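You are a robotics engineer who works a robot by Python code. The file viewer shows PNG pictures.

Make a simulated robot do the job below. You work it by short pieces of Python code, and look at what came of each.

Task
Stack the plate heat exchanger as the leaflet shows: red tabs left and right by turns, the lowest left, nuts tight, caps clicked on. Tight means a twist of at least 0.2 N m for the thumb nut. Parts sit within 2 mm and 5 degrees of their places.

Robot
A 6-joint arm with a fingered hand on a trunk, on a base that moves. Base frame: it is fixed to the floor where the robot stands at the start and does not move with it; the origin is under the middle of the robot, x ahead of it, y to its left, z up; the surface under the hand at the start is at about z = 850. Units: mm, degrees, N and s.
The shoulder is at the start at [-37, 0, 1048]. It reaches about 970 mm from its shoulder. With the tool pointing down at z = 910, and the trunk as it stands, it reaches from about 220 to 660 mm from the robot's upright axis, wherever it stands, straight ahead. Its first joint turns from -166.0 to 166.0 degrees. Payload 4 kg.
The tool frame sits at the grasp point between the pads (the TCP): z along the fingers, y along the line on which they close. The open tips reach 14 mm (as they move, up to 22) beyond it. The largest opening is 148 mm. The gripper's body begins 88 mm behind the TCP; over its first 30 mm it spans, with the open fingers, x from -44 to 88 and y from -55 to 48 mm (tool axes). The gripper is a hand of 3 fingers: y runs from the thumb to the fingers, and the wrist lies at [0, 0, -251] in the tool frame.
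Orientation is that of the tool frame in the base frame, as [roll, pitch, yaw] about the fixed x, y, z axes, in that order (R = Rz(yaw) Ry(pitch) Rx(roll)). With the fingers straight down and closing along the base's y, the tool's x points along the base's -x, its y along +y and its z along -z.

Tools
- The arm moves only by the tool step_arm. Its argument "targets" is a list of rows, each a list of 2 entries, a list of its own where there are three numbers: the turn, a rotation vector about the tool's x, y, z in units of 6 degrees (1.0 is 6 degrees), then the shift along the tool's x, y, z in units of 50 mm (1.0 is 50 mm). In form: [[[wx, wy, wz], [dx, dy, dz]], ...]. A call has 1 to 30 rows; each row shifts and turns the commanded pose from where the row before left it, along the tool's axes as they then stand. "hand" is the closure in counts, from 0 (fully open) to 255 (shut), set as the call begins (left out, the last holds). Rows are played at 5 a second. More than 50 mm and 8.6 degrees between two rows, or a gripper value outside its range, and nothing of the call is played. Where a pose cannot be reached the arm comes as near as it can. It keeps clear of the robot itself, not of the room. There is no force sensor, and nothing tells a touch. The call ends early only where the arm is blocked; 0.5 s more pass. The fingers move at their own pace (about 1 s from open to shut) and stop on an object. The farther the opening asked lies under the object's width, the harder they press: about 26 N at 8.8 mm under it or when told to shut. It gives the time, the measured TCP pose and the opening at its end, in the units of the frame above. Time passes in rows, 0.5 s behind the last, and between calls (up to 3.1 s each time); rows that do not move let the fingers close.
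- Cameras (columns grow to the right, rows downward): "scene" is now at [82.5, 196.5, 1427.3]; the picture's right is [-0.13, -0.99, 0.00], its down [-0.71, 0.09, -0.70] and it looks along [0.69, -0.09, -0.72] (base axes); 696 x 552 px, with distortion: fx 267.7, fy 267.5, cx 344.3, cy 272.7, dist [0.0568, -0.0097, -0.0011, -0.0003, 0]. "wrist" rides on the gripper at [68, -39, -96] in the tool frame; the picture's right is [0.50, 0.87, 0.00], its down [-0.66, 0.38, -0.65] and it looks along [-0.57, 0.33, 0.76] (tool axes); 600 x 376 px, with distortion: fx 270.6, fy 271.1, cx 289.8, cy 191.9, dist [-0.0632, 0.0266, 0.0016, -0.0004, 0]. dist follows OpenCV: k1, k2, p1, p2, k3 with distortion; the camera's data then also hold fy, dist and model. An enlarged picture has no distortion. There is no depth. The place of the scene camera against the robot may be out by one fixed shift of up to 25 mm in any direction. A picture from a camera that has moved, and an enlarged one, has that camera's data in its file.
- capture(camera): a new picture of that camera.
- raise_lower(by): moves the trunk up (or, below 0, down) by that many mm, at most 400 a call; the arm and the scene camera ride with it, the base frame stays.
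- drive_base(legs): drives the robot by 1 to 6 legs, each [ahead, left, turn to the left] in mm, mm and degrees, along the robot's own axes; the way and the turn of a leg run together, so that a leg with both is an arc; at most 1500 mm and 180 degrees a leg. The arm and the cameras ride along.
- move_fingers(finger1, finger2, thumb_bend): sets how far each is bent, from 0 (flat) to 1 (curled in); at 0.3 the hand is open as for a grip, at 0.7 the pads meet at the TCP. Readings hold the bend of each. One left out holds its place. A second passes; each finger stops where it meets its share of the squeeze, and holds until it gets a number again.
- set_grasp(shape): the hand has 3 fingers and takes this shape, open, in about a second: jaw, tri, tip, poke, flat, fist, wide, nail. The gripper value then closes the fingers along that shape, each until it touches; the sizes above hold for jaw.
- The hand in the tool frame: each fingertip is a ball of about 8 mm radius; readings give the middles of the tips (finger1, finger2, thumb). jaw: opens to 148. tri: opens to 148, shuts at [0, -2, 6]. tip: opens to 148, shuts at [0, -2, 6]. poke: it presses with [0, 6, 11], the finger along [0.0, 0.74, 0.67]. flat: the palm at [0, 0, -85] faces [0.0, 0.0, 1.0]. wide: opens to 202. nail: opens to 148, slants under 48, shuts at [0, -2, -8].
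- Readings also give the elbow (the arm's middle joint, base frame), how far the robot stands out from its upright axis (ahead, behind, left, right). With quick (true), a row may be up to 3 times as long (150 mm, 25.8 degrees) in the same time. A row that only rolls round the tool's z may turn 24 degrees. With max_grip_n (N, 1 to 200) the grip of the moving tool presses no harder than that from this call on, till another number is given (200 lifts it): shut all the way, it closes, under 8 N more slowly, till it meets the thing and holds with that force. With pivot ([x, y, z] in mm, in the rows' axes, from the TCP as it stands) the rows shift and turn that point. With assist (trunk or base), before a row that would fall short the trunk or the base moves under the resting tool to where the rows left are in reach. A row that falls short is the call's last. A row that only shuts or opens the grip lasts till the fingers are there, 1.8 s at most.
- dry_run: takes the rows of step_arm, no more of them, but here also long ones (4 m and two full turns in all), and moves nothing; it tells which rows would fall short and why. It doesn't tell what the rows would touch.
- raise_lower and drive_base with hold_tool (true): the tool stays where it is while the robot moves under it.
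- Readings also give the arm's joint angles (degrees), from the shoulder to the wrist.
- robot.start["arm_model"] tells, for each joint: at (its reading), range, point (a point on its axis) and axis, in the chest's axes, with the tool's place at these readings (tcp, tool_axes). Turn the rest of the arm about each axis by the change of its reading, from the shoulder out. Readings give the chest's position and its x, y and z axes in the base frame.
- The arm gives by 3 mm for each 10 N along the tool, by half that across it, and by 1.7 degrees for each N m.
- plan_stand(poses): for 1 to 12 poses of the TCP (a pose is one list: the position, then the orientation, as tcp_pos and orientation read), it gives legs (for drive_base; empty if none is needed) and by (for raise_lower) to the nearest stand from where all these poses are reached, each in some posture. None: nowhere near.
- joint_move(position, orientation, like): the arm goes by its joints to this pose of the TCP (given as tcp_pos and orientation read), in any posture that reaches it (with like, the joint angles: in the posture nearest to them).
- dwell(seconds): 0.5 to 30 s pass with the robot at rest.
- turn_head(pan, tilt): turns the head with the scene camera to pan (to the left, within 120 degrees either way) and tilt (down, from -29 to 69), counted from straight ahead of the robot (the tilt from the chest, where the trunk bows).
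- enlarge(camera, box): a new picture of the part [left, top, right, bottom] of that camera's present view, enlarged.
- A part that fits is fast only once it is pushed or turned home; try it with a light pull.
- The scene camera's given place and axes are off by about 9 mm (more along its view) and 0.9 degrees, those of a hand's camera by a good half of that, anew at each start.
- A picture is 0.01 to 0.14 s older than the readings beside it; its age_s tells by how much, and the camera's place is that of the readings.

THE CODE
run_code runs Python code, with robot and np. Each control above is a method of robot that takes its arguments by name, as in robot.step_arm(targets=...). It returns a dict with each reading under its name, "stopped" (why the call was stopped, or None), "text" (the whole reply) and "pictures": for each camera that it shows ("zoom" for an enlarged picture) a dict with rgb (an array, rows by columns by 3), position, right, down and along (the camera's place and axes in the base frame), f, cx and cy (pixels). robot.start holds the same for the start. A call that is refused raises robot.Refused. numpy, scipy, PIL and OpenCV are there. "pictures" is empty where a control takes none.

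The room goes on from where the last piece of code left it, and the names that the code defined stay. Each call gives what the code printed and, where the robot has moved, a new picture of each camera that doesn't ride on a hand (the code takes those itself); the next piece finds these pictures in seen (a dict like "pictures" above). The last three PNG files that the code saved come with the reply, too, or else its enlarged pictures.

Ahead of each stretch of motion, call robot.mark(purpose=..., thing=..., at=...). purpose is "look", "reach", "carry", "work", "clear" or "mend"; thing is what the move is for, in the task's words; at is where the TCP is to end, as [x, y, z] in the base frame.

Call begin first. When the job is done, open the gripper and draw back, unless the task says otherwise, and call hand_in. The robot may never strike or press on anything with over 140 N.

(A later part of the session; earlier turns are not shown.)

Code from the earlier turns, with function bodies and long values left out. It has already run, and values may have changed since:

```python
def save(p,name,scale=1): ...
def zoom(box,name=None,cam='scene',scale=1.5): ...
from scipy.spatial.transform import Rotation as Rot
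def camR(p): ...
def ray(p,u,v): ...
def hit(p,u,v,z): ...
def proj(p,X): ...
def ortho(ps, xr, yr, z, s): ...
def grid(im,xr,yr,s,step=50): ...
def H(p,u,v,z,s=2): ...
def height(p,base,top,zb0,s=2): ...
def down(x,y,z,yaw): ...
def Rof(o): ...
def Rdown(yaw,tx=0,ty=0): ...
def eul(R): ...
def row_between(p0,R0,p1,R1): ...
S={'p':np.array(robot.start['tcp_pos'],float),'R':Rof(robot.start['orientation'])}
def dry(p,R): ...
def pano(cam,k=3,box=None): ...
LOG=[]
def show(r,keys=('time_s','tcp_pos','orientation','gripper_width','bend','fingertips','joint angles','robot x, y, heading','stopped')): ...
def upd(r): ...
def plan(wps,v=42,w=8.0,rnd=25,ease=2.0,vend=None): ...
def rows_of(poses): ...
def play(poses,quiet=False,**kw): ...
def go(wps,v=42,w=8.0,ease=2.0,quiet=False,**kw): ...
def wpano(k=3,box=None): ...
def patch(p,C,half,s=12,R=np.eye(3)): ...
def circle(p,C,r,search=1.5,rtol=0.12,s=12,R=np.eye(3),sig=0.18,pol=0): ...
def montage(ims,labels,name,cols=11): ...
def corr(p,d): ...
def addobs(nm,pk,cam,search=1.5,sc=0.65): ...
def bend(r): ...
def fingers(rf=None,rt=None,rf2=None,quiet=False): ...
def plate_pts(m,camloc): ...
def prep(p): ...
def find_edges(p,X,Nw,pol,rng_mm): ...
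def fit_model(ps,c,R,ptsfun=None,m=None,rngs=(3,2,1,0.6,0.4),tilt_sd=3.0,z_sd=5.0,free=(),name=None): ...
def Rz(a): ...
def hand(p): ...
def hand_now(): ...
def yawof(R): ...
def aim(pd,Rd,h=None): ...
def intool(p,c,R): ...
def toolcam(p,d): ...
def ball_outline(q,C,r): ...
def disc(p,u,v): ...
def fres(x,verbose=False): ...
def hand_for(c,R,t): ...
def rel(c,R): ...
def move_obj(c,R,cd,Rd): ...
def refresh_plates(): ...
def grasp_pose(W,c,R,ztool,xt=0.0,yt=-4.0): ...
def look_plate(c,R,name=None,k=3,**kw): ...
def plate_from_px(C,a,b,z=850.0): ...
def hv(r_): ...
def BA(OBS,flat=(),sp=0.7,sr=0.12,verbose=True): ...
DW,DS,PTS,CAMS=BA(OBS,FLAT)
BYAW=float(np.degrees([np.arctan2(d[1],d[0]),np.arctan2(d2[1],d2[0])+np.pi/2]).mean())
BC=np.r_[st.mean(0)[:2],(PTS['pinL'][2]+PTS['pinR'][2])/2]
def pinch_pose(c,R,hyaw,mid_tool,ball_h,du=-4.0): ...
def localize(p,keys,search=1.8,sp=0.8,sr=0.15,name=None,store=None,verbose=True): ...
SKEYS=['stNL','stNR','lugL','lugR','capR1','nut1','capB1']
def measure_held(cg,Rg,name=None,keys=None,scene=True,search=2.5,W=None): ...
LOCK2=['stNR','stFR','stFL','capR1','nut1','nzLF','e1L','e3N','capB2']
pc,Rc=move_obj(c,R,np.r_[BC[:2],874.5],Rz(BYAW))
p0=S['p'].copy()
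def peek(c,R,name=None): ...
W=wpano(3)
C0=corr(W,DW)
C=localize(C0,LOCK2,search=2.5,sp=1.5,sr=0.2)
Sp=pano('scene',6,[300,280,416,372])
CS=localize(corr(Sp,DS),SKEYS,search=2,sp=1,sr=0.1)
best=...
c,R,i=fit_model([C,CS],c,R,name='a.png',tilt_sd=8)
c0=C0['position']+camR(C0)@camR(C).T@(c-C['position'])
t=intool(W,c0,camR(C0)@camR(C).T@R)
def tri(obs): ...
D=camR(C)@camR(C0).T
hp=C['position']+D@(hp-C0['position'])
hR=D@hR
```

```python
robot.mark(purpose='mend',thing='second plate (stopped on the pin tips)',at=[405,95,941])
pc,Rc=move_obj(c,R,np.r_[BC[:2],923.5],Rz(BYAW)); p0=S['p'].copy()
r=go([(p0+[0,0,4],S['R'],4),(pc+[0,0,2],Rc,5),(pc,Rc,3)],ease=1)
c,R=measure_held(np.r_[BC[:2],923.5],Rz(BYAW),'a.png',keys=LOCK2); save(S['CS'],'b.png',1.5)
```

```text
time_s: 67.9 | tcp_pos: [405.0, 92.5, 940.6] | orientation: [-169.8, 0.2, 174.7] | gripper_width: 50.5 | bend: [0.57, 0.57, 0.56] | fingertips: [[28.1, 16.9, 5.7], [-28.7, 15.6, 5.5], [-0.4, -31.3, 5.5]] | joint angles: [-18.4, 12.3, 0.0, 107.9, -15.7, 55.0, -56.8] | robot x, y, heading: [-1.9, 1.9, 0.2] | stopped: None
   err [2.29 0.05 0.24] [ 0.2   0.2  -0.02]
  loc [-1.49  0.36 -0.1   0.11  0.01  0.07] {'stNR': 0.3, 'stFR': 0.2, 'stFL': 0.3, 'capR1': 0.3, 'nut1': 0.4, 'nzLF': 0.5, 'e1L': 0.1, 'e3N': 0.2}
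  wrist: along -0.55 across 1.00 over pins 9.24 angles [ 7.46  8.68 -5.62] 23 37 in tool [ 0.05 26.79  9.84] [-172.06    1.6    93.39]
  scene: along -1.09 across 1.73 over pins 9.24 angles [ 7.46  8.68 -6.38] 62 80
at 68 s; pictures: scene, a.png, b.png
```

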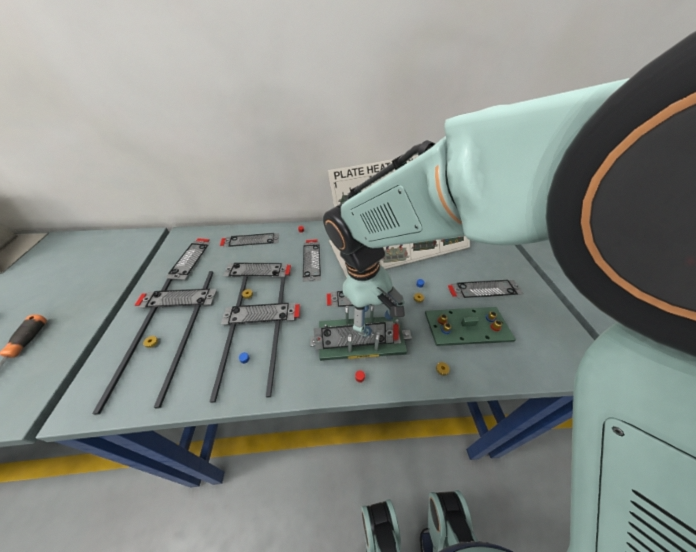

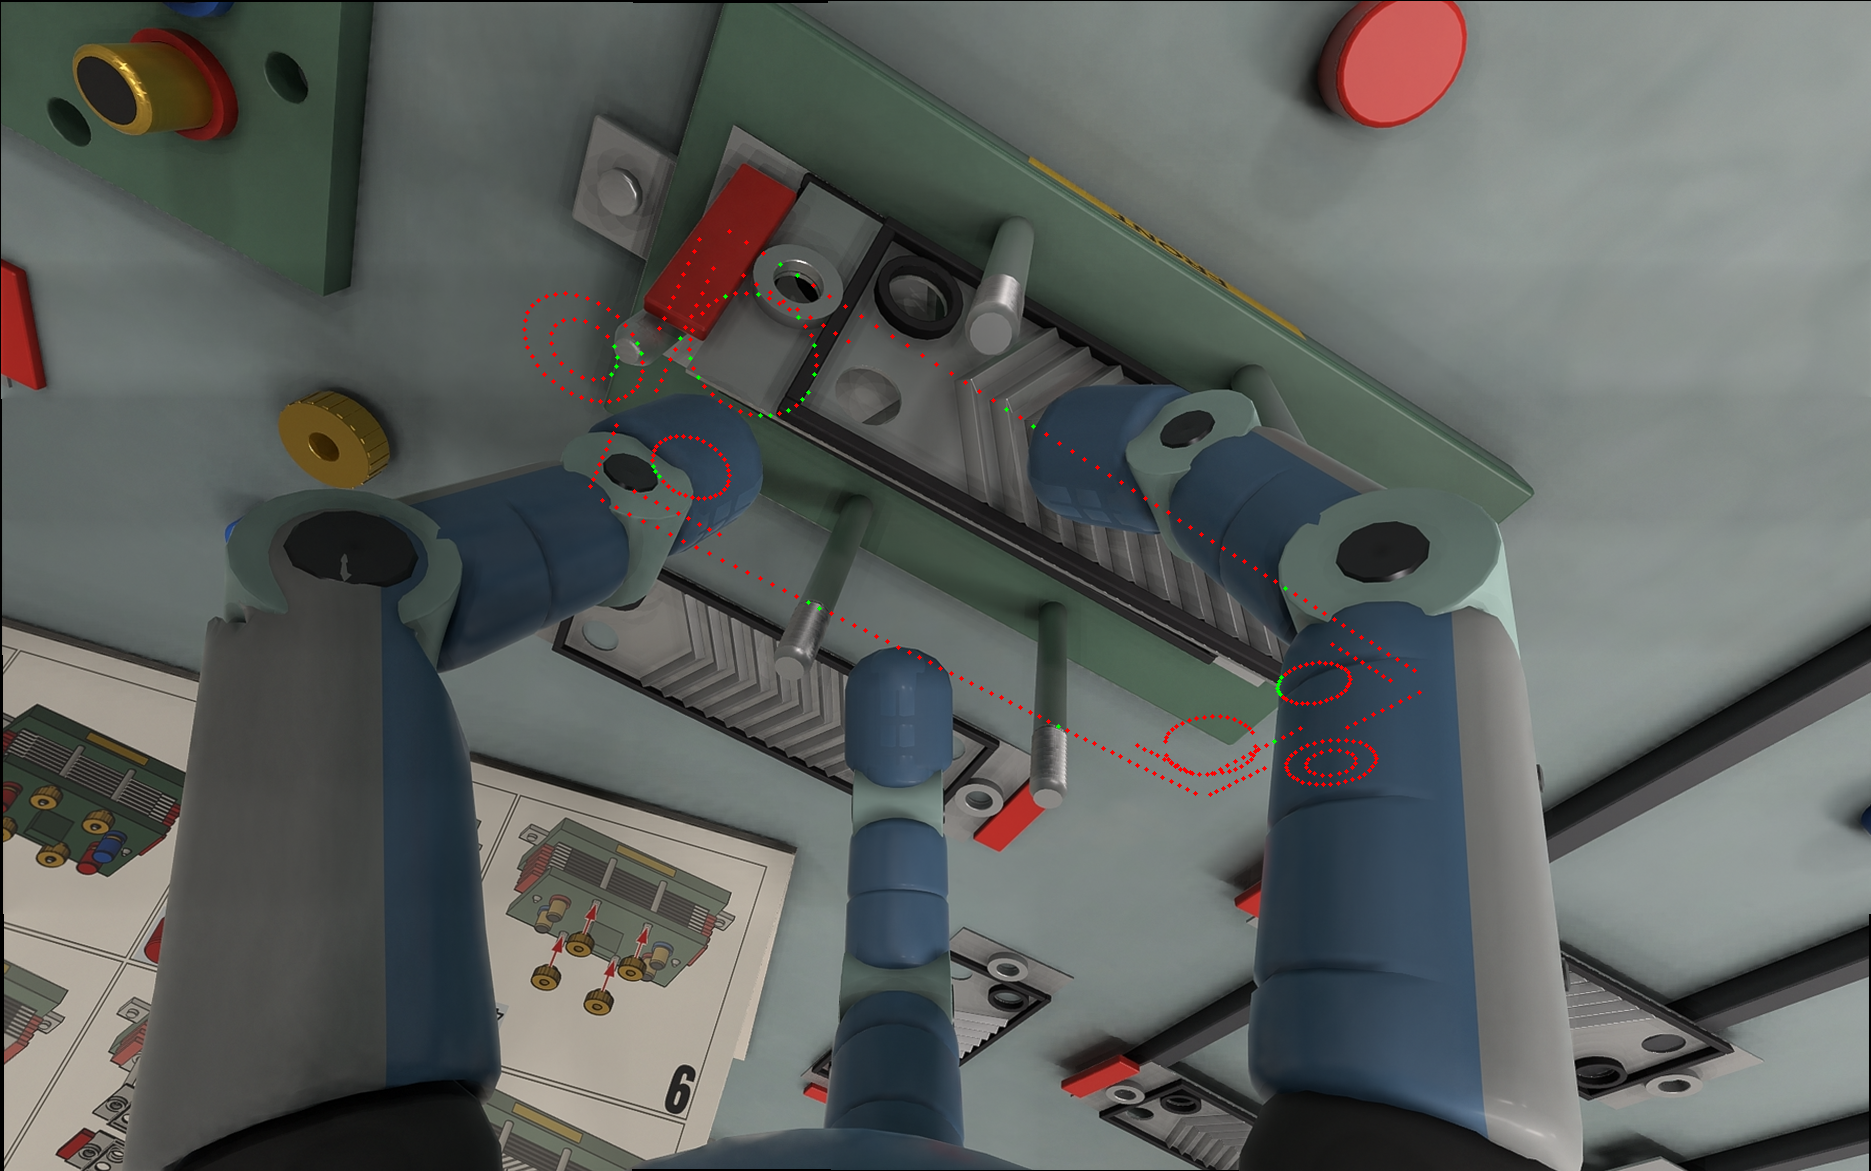

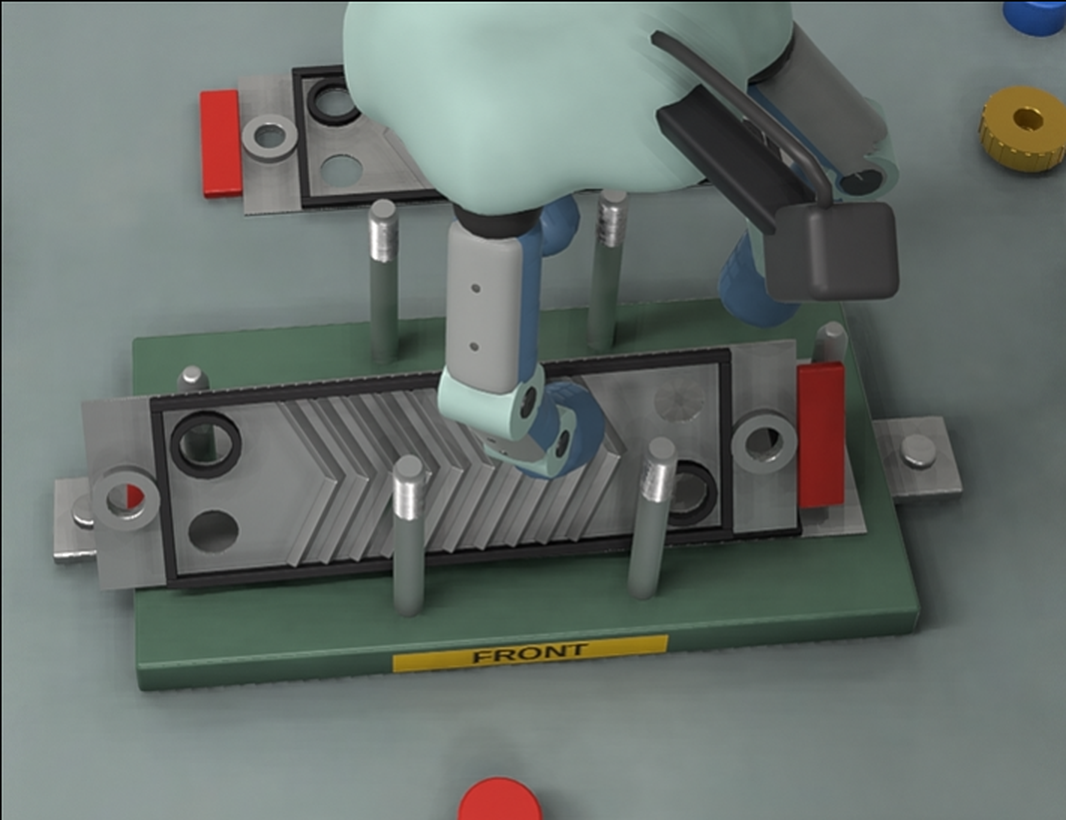

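```python
C=S['C']; CS=S['CS']
X1,e=tri([(C,np.array([798,282.])),(CS,np.array([765,438])/1.5)]); print(X1,e)
o,d=ray(CS,125/1.5,497/1.5); ts=np.linspace(400,800,4001); Xs=o+ts[:,None]*d; L=np.linalg.norm(Xs-X1,axis=1); idx=np.where(np.diff(np.sign(L-161.5)))[0]; print(Xs[idx]); X2=Xs[idx[0]]
u=(X2-X1)/161.5; v=np.cross([0,0,1],u); v/=np.linalg.norm(v); R=np.c_[u,v,np.cross(u,v)]
c,R,i=fit_model([CS,C],(X1+X2)/2,R,name='a.png',tilt_sd=10); print(c,rel(c,R),i['inl'],i['n'])
cD,RD=c,R
```

```text
[384.8   56.05 899.78] [np.float64(0.1630389289317529), np.float64(0.07410677404850942)]
[[375.92 215.6  923.26]
 [395.37 216.97 891.11]]
[379.38 136.03 913.74] along 17.98 across 29.24 over pins -3.50 angles [ 0.1  -8.37  6.07] 246 399
at 68 s; pictures: a.png
```

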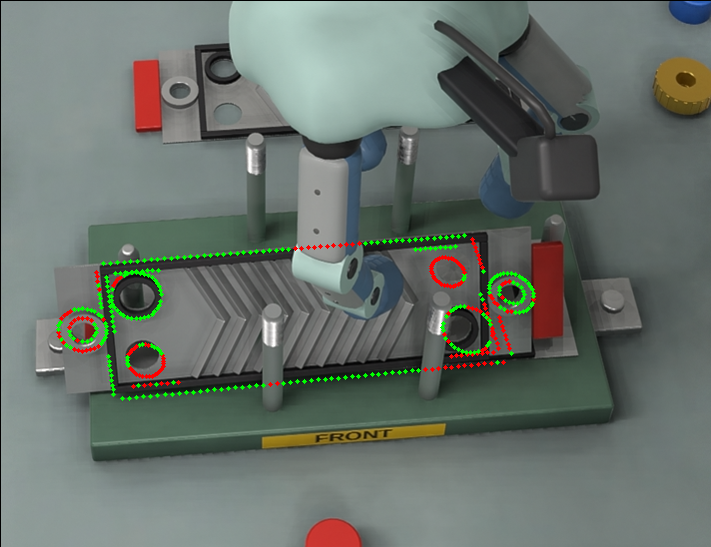

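```python
best=[]
for X2_ in Xs[idx]:
  for roll in (-20,-35,-50,20,35,50):
    u=(X2_-X1)/161.5; v=np.cross([0,0,1],u); v/=np.linalg.norm(v); R=np.c_[u,v,np.cross(u,v)]@Rot.from_euler('x',roll,degrees=True).as_matrix()
    c,R,i=fit_model([CS,C],(X1+X2_)/2,R,tilt_sd=20,rngs=(3,2,1,0.6)); best.append((i['inl'],c,R))
best.sort(key=lambda a:-a[0]); print([b[0] for b in best])
_,c,R=best[0]; c,R,i=fit_model([C,CS],c,R,name='a.png',tilt_sd=20); print(c,rel(c,R),i['inl'],i['n']); fit_model([CS,C],c,R,name='b.png',rngs=(0.5,))
cD,RD=c,R; Rb=Rz(BYAW)
for nm,q in (('near-left',(90,27,-3.45)),('far-left',(90,-27,-3.45)),('near-right',(-90,27,-3.45)),('far-right',(-90,-27,-3.45))): X=c+R@q; print(nm,Rb.T@(X-np.r_[BC[:2],0]))
```

```text
[551, 330, 287, 282, 261, 254, 209, 199, 190, 173, 148, 140]
[390.12 135.87 893.39] along 18.42 across 18.50 over pins -23.85 angles [-61.88   0.39   0.93] 565 591
near-left [108.07  29.63 867.35]
far-left [108.81   4.19 914.97]
near-right [-71.9   26.72 868.57]
far-right [-71.16   1.28 916.19]
at 68 s; pictures: a.png, b.png
```

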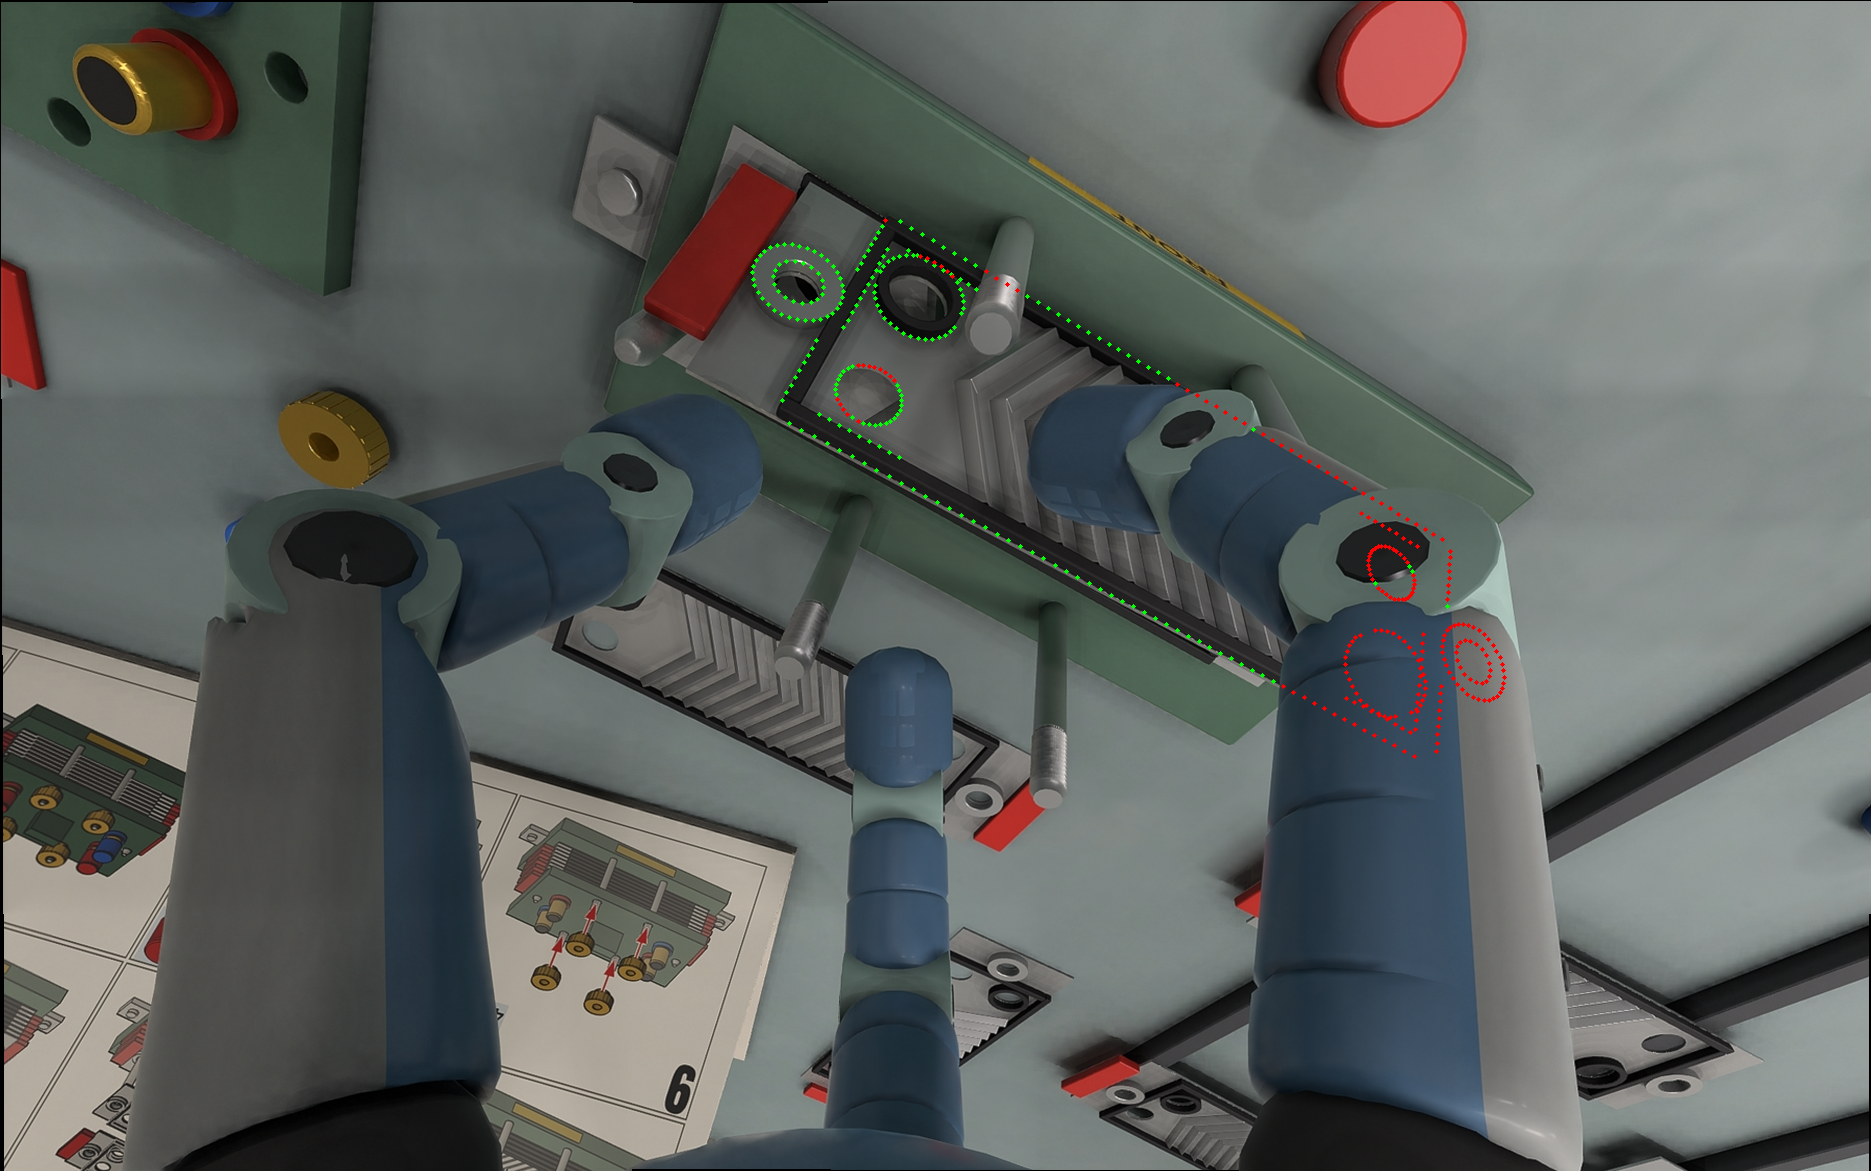

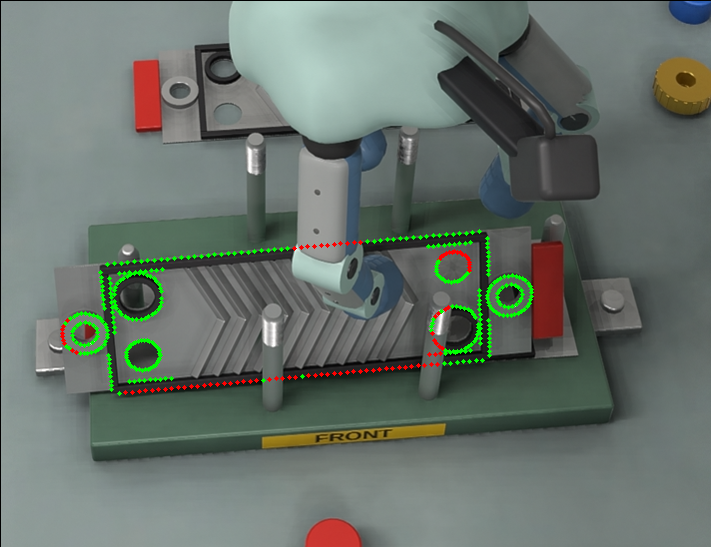

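```python
robot.mark(purpose='mend',thing='second plate (fell against the pins)',at=[401,128,910])
def face_pose(c,R,uo=-8,vo=-13,back=0):
    x=R[:,0]; y=-R[:,2]; Rd=np.c_[x,y,np.cross(x,y)]
    m=c+R@np.array([uo,vo,-1.7]); return m-Rd@np.array([0,-4.3,6+back]),Rd
pd,Rd=face_pose(cD,RD,back=40); print(pd,eul(Rd),face_pose(cD,RD)[0])
p0=S['p'].copy()
wps=[(p0+[0,0,40],S['R'],20),(pd+[0,0,22],Rd),(pd,Rd,15)]
print(robot.dry_run(targets=rows_of(plan(wps)))['text'])
r=go(wps,hand=hv(22),max_grip_n=20)
W=wpano(3); C=corr(W,DW); c,R,i=fit_model([C],cD,RD,name='a.png',tilt_sd=0.3); t=intool(W,c,R); print(c-cD,i['inl'],i['n'],t[0],eul(t[1]))
z=zoom([300,250,430,373],'b.png',scale=1.5)
```

```text
[422.88 126.86 942.65] [-151.88    0.39   87.67] [404.04 127.39 907.38]
every row is in reach
fingertips at the last pose, as now bent (base frame): [[437.0, 155.0, 929.0], [433.0, 99.0, 930.0], [393.0, 129.0, 954.0]]
time_s: 71.6 | tcp_pos: [421.9, 127.8, 943.6] | orientation: [-151.6, 0.5, 87.8] | gripper_width: 27.0 | bend: [0.63, 0.63, 0.63] | fingertips: [[18.9, 10.9, 7.1], [-17.8, 9.0, 6.1], [-0.3, -21.6, 5.9]] | joint angles: [-12.8, 30.9, 0.0, 79.4, 4.6, 87.3, 14.1] | robot x, y, heading: [-1.9, 1.9, 0.2] | stopped: None
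   err [-0.98  0.94  0.95] [ 0.28 -0.16 -0.06]
[ 0.22 -0.67 -0.21] 222 242 [ 7.31 -4.95 60.04] [89.71  0.22 -0.02]
at 72 s; pictures: scene, a.png, b.png
```

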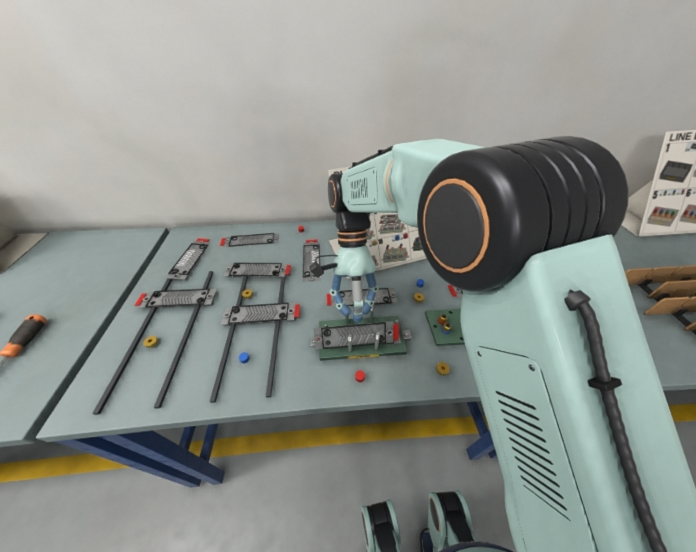

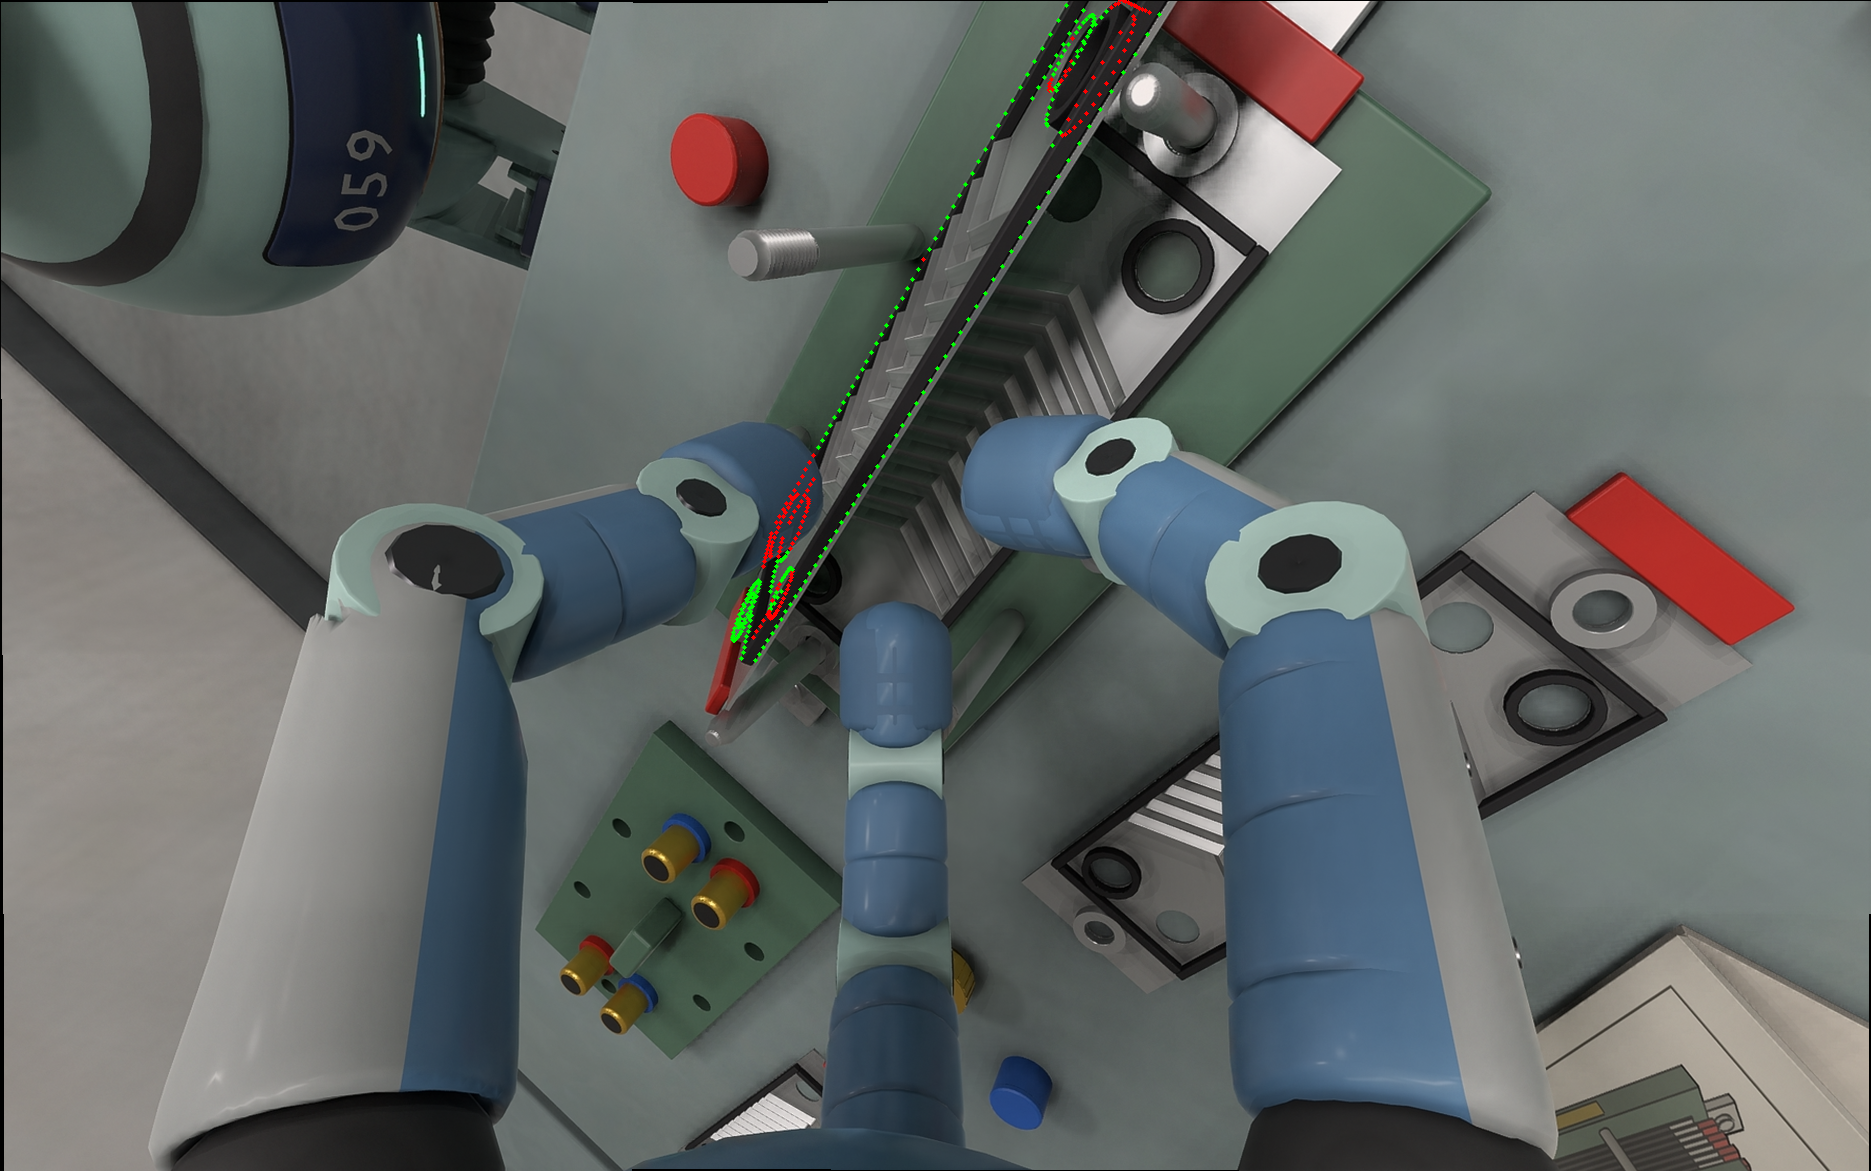

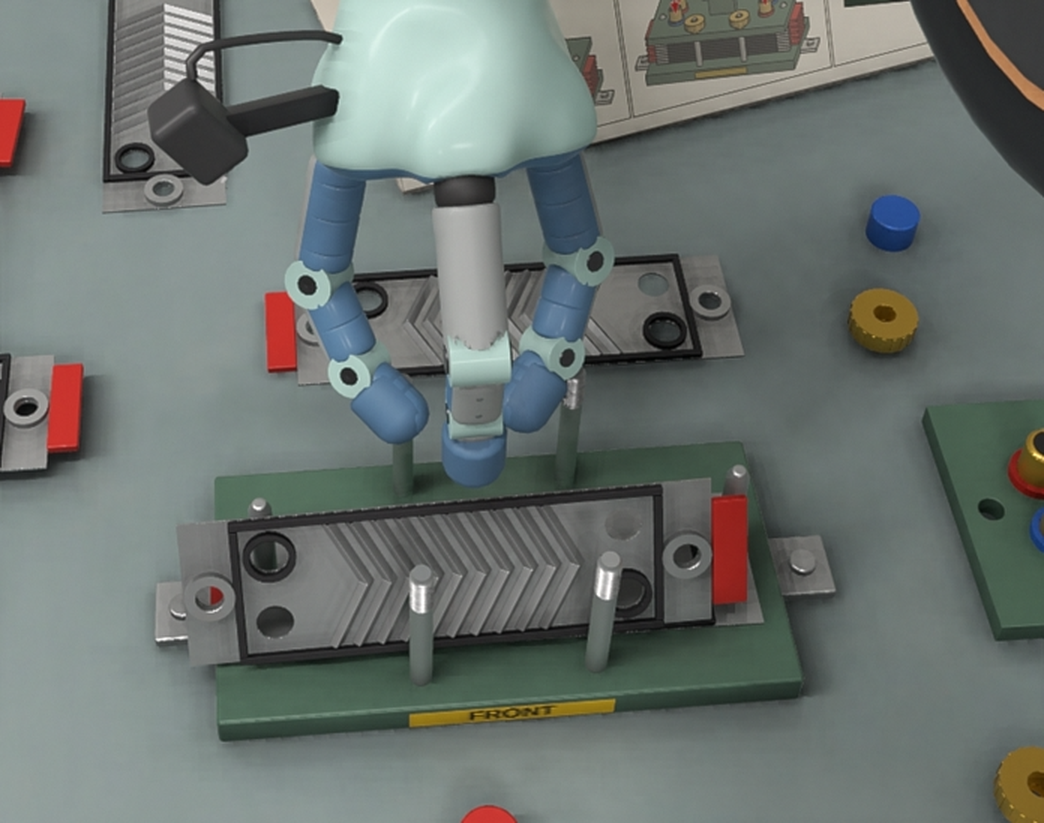

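```python
m=c+R@np.array([-10,-15,-1.7]); up=-R[:,1]
Rd=Rdown(87.7,8); h=hand(W)
def P_(back): return aim(m+up*back-Rd@np.array([0,-4.6,6.3]),Rd,h)
a=P_(28); b=P_(0)
r=go([(a[0],a[1],10),(b[0],b[1],7)],w=6,ease=1.3)
W=wpano(3); C=corr(W,DW); c2,R2,i=fit_model([C],c,R,name='a.png',tilt_sd=3); t=intool(W,c2,R2); print(c2-c,i['inl'],i['n'],t[0],eul(t[1]),hand(W)[0]-S['p'])
z=zoom([300,270,430,373],'b.png',scale=1.5)
```

```text
time_s: 73.9 | tcp_pos: [404.1, 124.7, 910.8] | orientation: [-171.9, -0.1, 87.3] | gripper_width: 27.6 | bend: [0.63, 0.63, 0.63] | fingertips: [[18.9, 10.9, 7.1], [-17.8, 9.0, 6.1], [-0.3, -21.6, 5.9]] | joint angles: [-15.3, 18.1, 0.0, 103.7, -0.1, 56.0, 18.0] | robot x, y, heading: [-1.9, 1.9, 0.2] | stopped: None
   err [0.22 0.3  0.6 ] [ 0.33 -0.13  0.26]
[ 0.02  1.75 -1.22] 232 269 [  9.98 -12.48  19.15] [109.98  -0.72  -0.23] [ 1.06  1.87 -1.04]
at 74 s; pictures: scene, a.png, b.png
```

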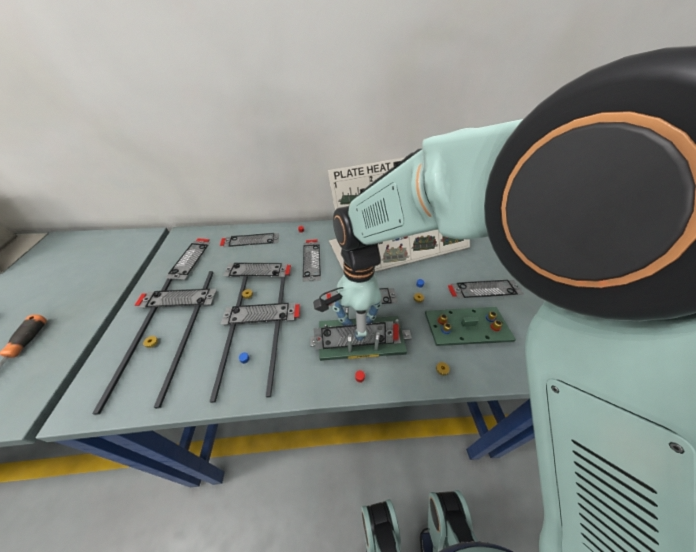

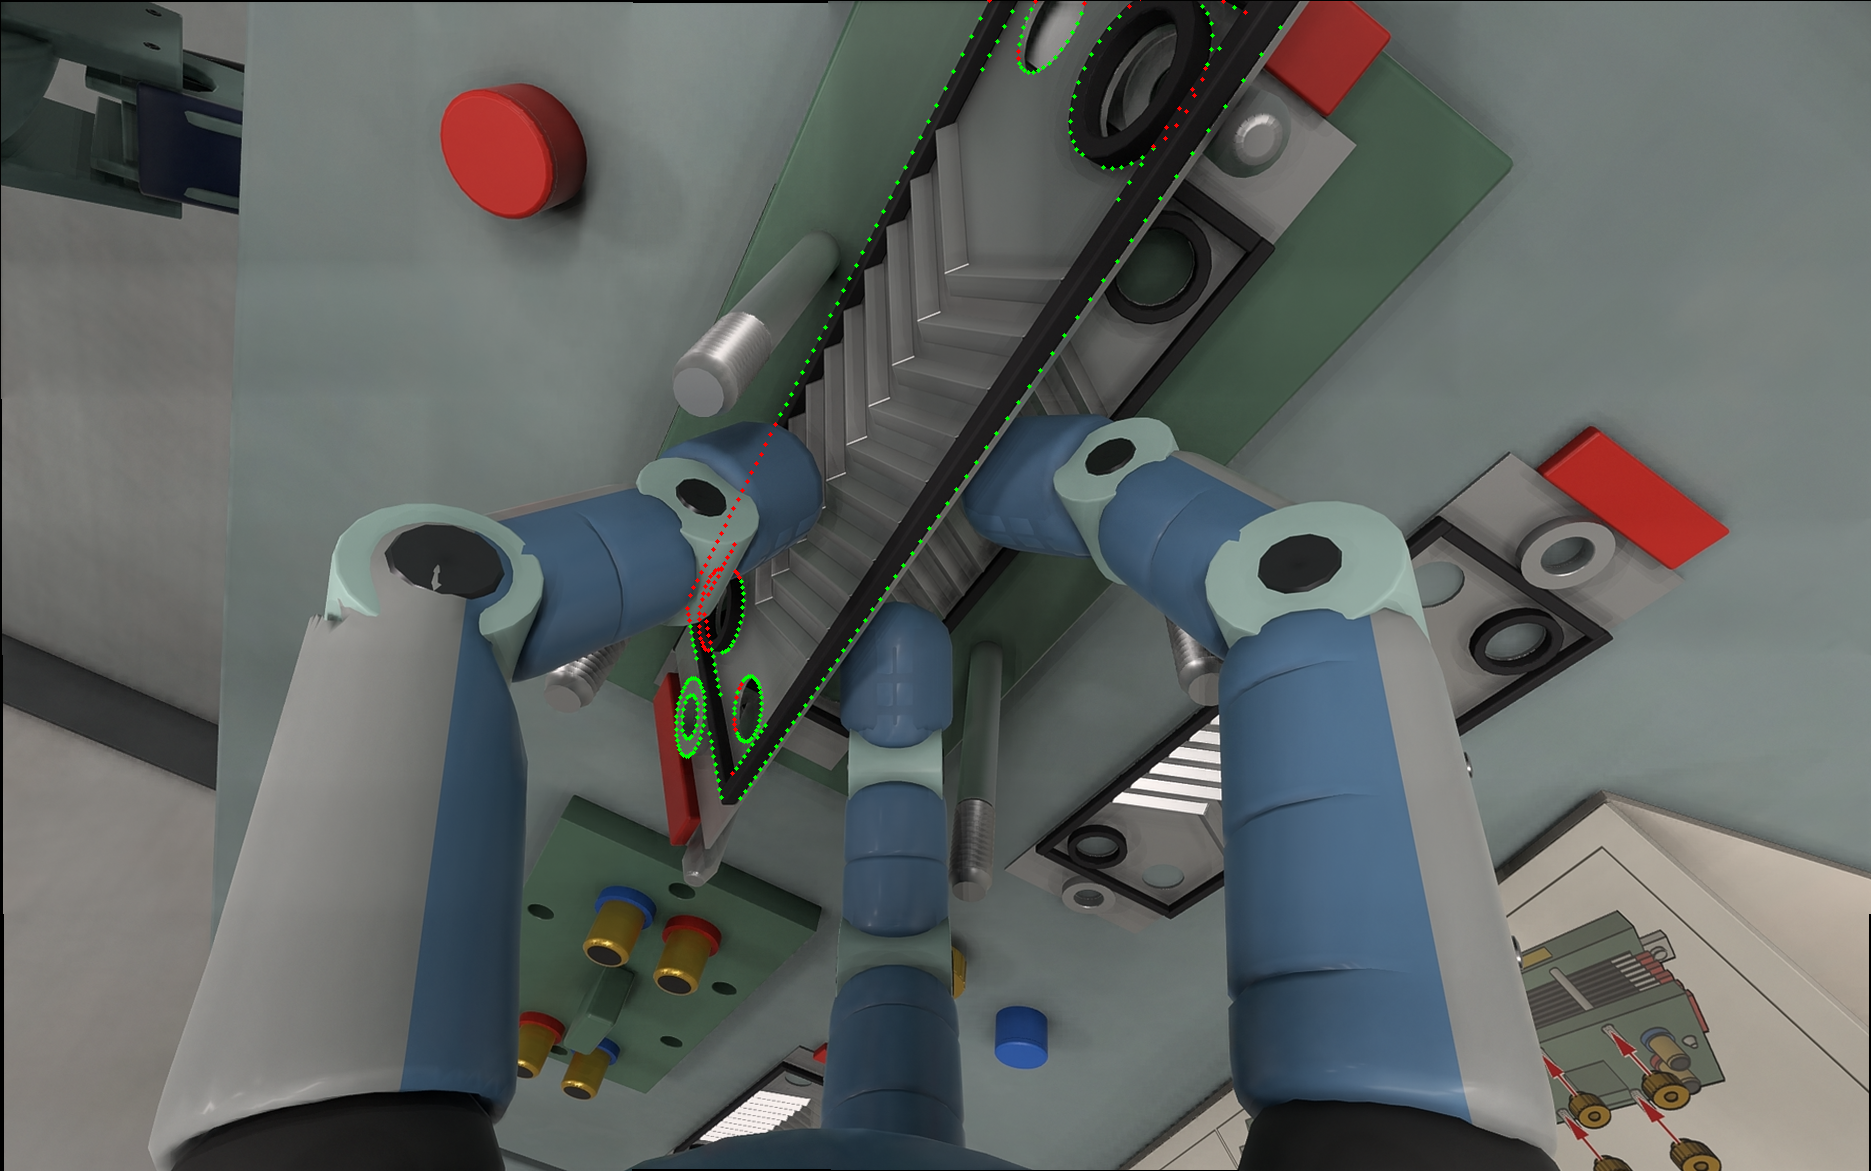

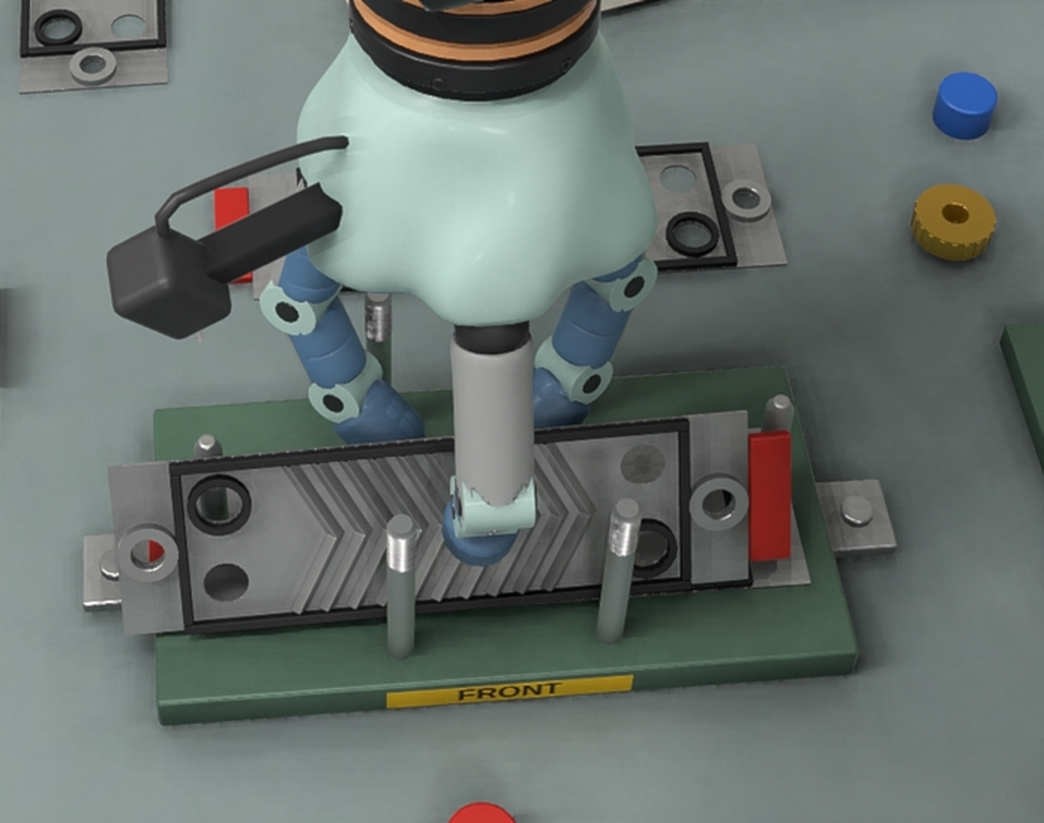

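```python
r=play([(S['p'],S['R'])]*2,hand=255,max_grip_n=15)
p0=S['p'].copy()
r=go([(p0+[0,0,15],S['R'],7),(p0+[3,0,80],S['R'],20)],ease=1.5)
W=wpano(3); C=corr(W,DW); h=hand(W); best=[]
for a in (0,-7,-14,-20):
    Rt=Rot.from_euler('x',a,degrees=True).as_matrix(); piv=np.array([0,-4,6.]); tt=(piv+Rt@(t[0]-piv),Rt@t[1])
    c2,R2,i=fit_model([C],h[0]+h[1]@tt[0],h[1]@tt[1],tilt_sd=10); best.append((i['inl'],c2,R2))
best.sort(key=lambda a:-a[0]); c,R,i=fit_model([C],best[0][1],best[0][2],tilt_sd=10,name='a.png'); t=intool(W,c,R); print([b[0] for b in best],c,eul(R),t[0],eul(t[1]))
z=zoom([300,250,430,373],'b.png',scale=1.5)
```

```text
time_s: 75.6 | tcp_pos: [404.1, 124.6, 910.9] | orientation: [-171.9, -0.1, 87.3] | gripper_width: 6.5 | bend: [0.71, 0.71, 0.66] | fingertips: [[6.6, 2.0, 4.5], [-4.4, 1.3, 5.3], [0.5, -12.2, 4.0]] | joint angles: [-15.3, 18.1, 0.0, 103.7, -0.1, 56.0, 17.9] | robot x, y, heading: [-1.9, 1.9, 0.2] | stopped: None
   err [0.22 0.2  0.7 ] [ 0.33 -0.13  0.26]
time_s: 77.4 | tcp_pos: [407.5, 125.5, 991.4] | orientation: [-172.0, -0.1, 87.3] | gripper_width: 6.5 | bend: [0.71, 0.71, 0.66] | fingertips: [[6.6, 2.0, 4.5], [-4.4, 1.3, 5.3], [0.5, -12.2, 4.0]] | joint angles: [-15.7, 12.4, 0.0, 97.6, -0.1, 67.7, 18.4] | robot x, y, heading: [-1.9, 1.9, 0.2] | stopped: None
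   err [0.62 1.1  1.2 ] [ 0.23 -0.13  0.26]
[200, 170, 132, 130] [397.99 137.67 974.54] [-76.81   0.87  86.38] [10.3  -7.85 18.42] [94.98 -0.78  1.05]
at 77 s; pictures: scene, a.png, b.png
```

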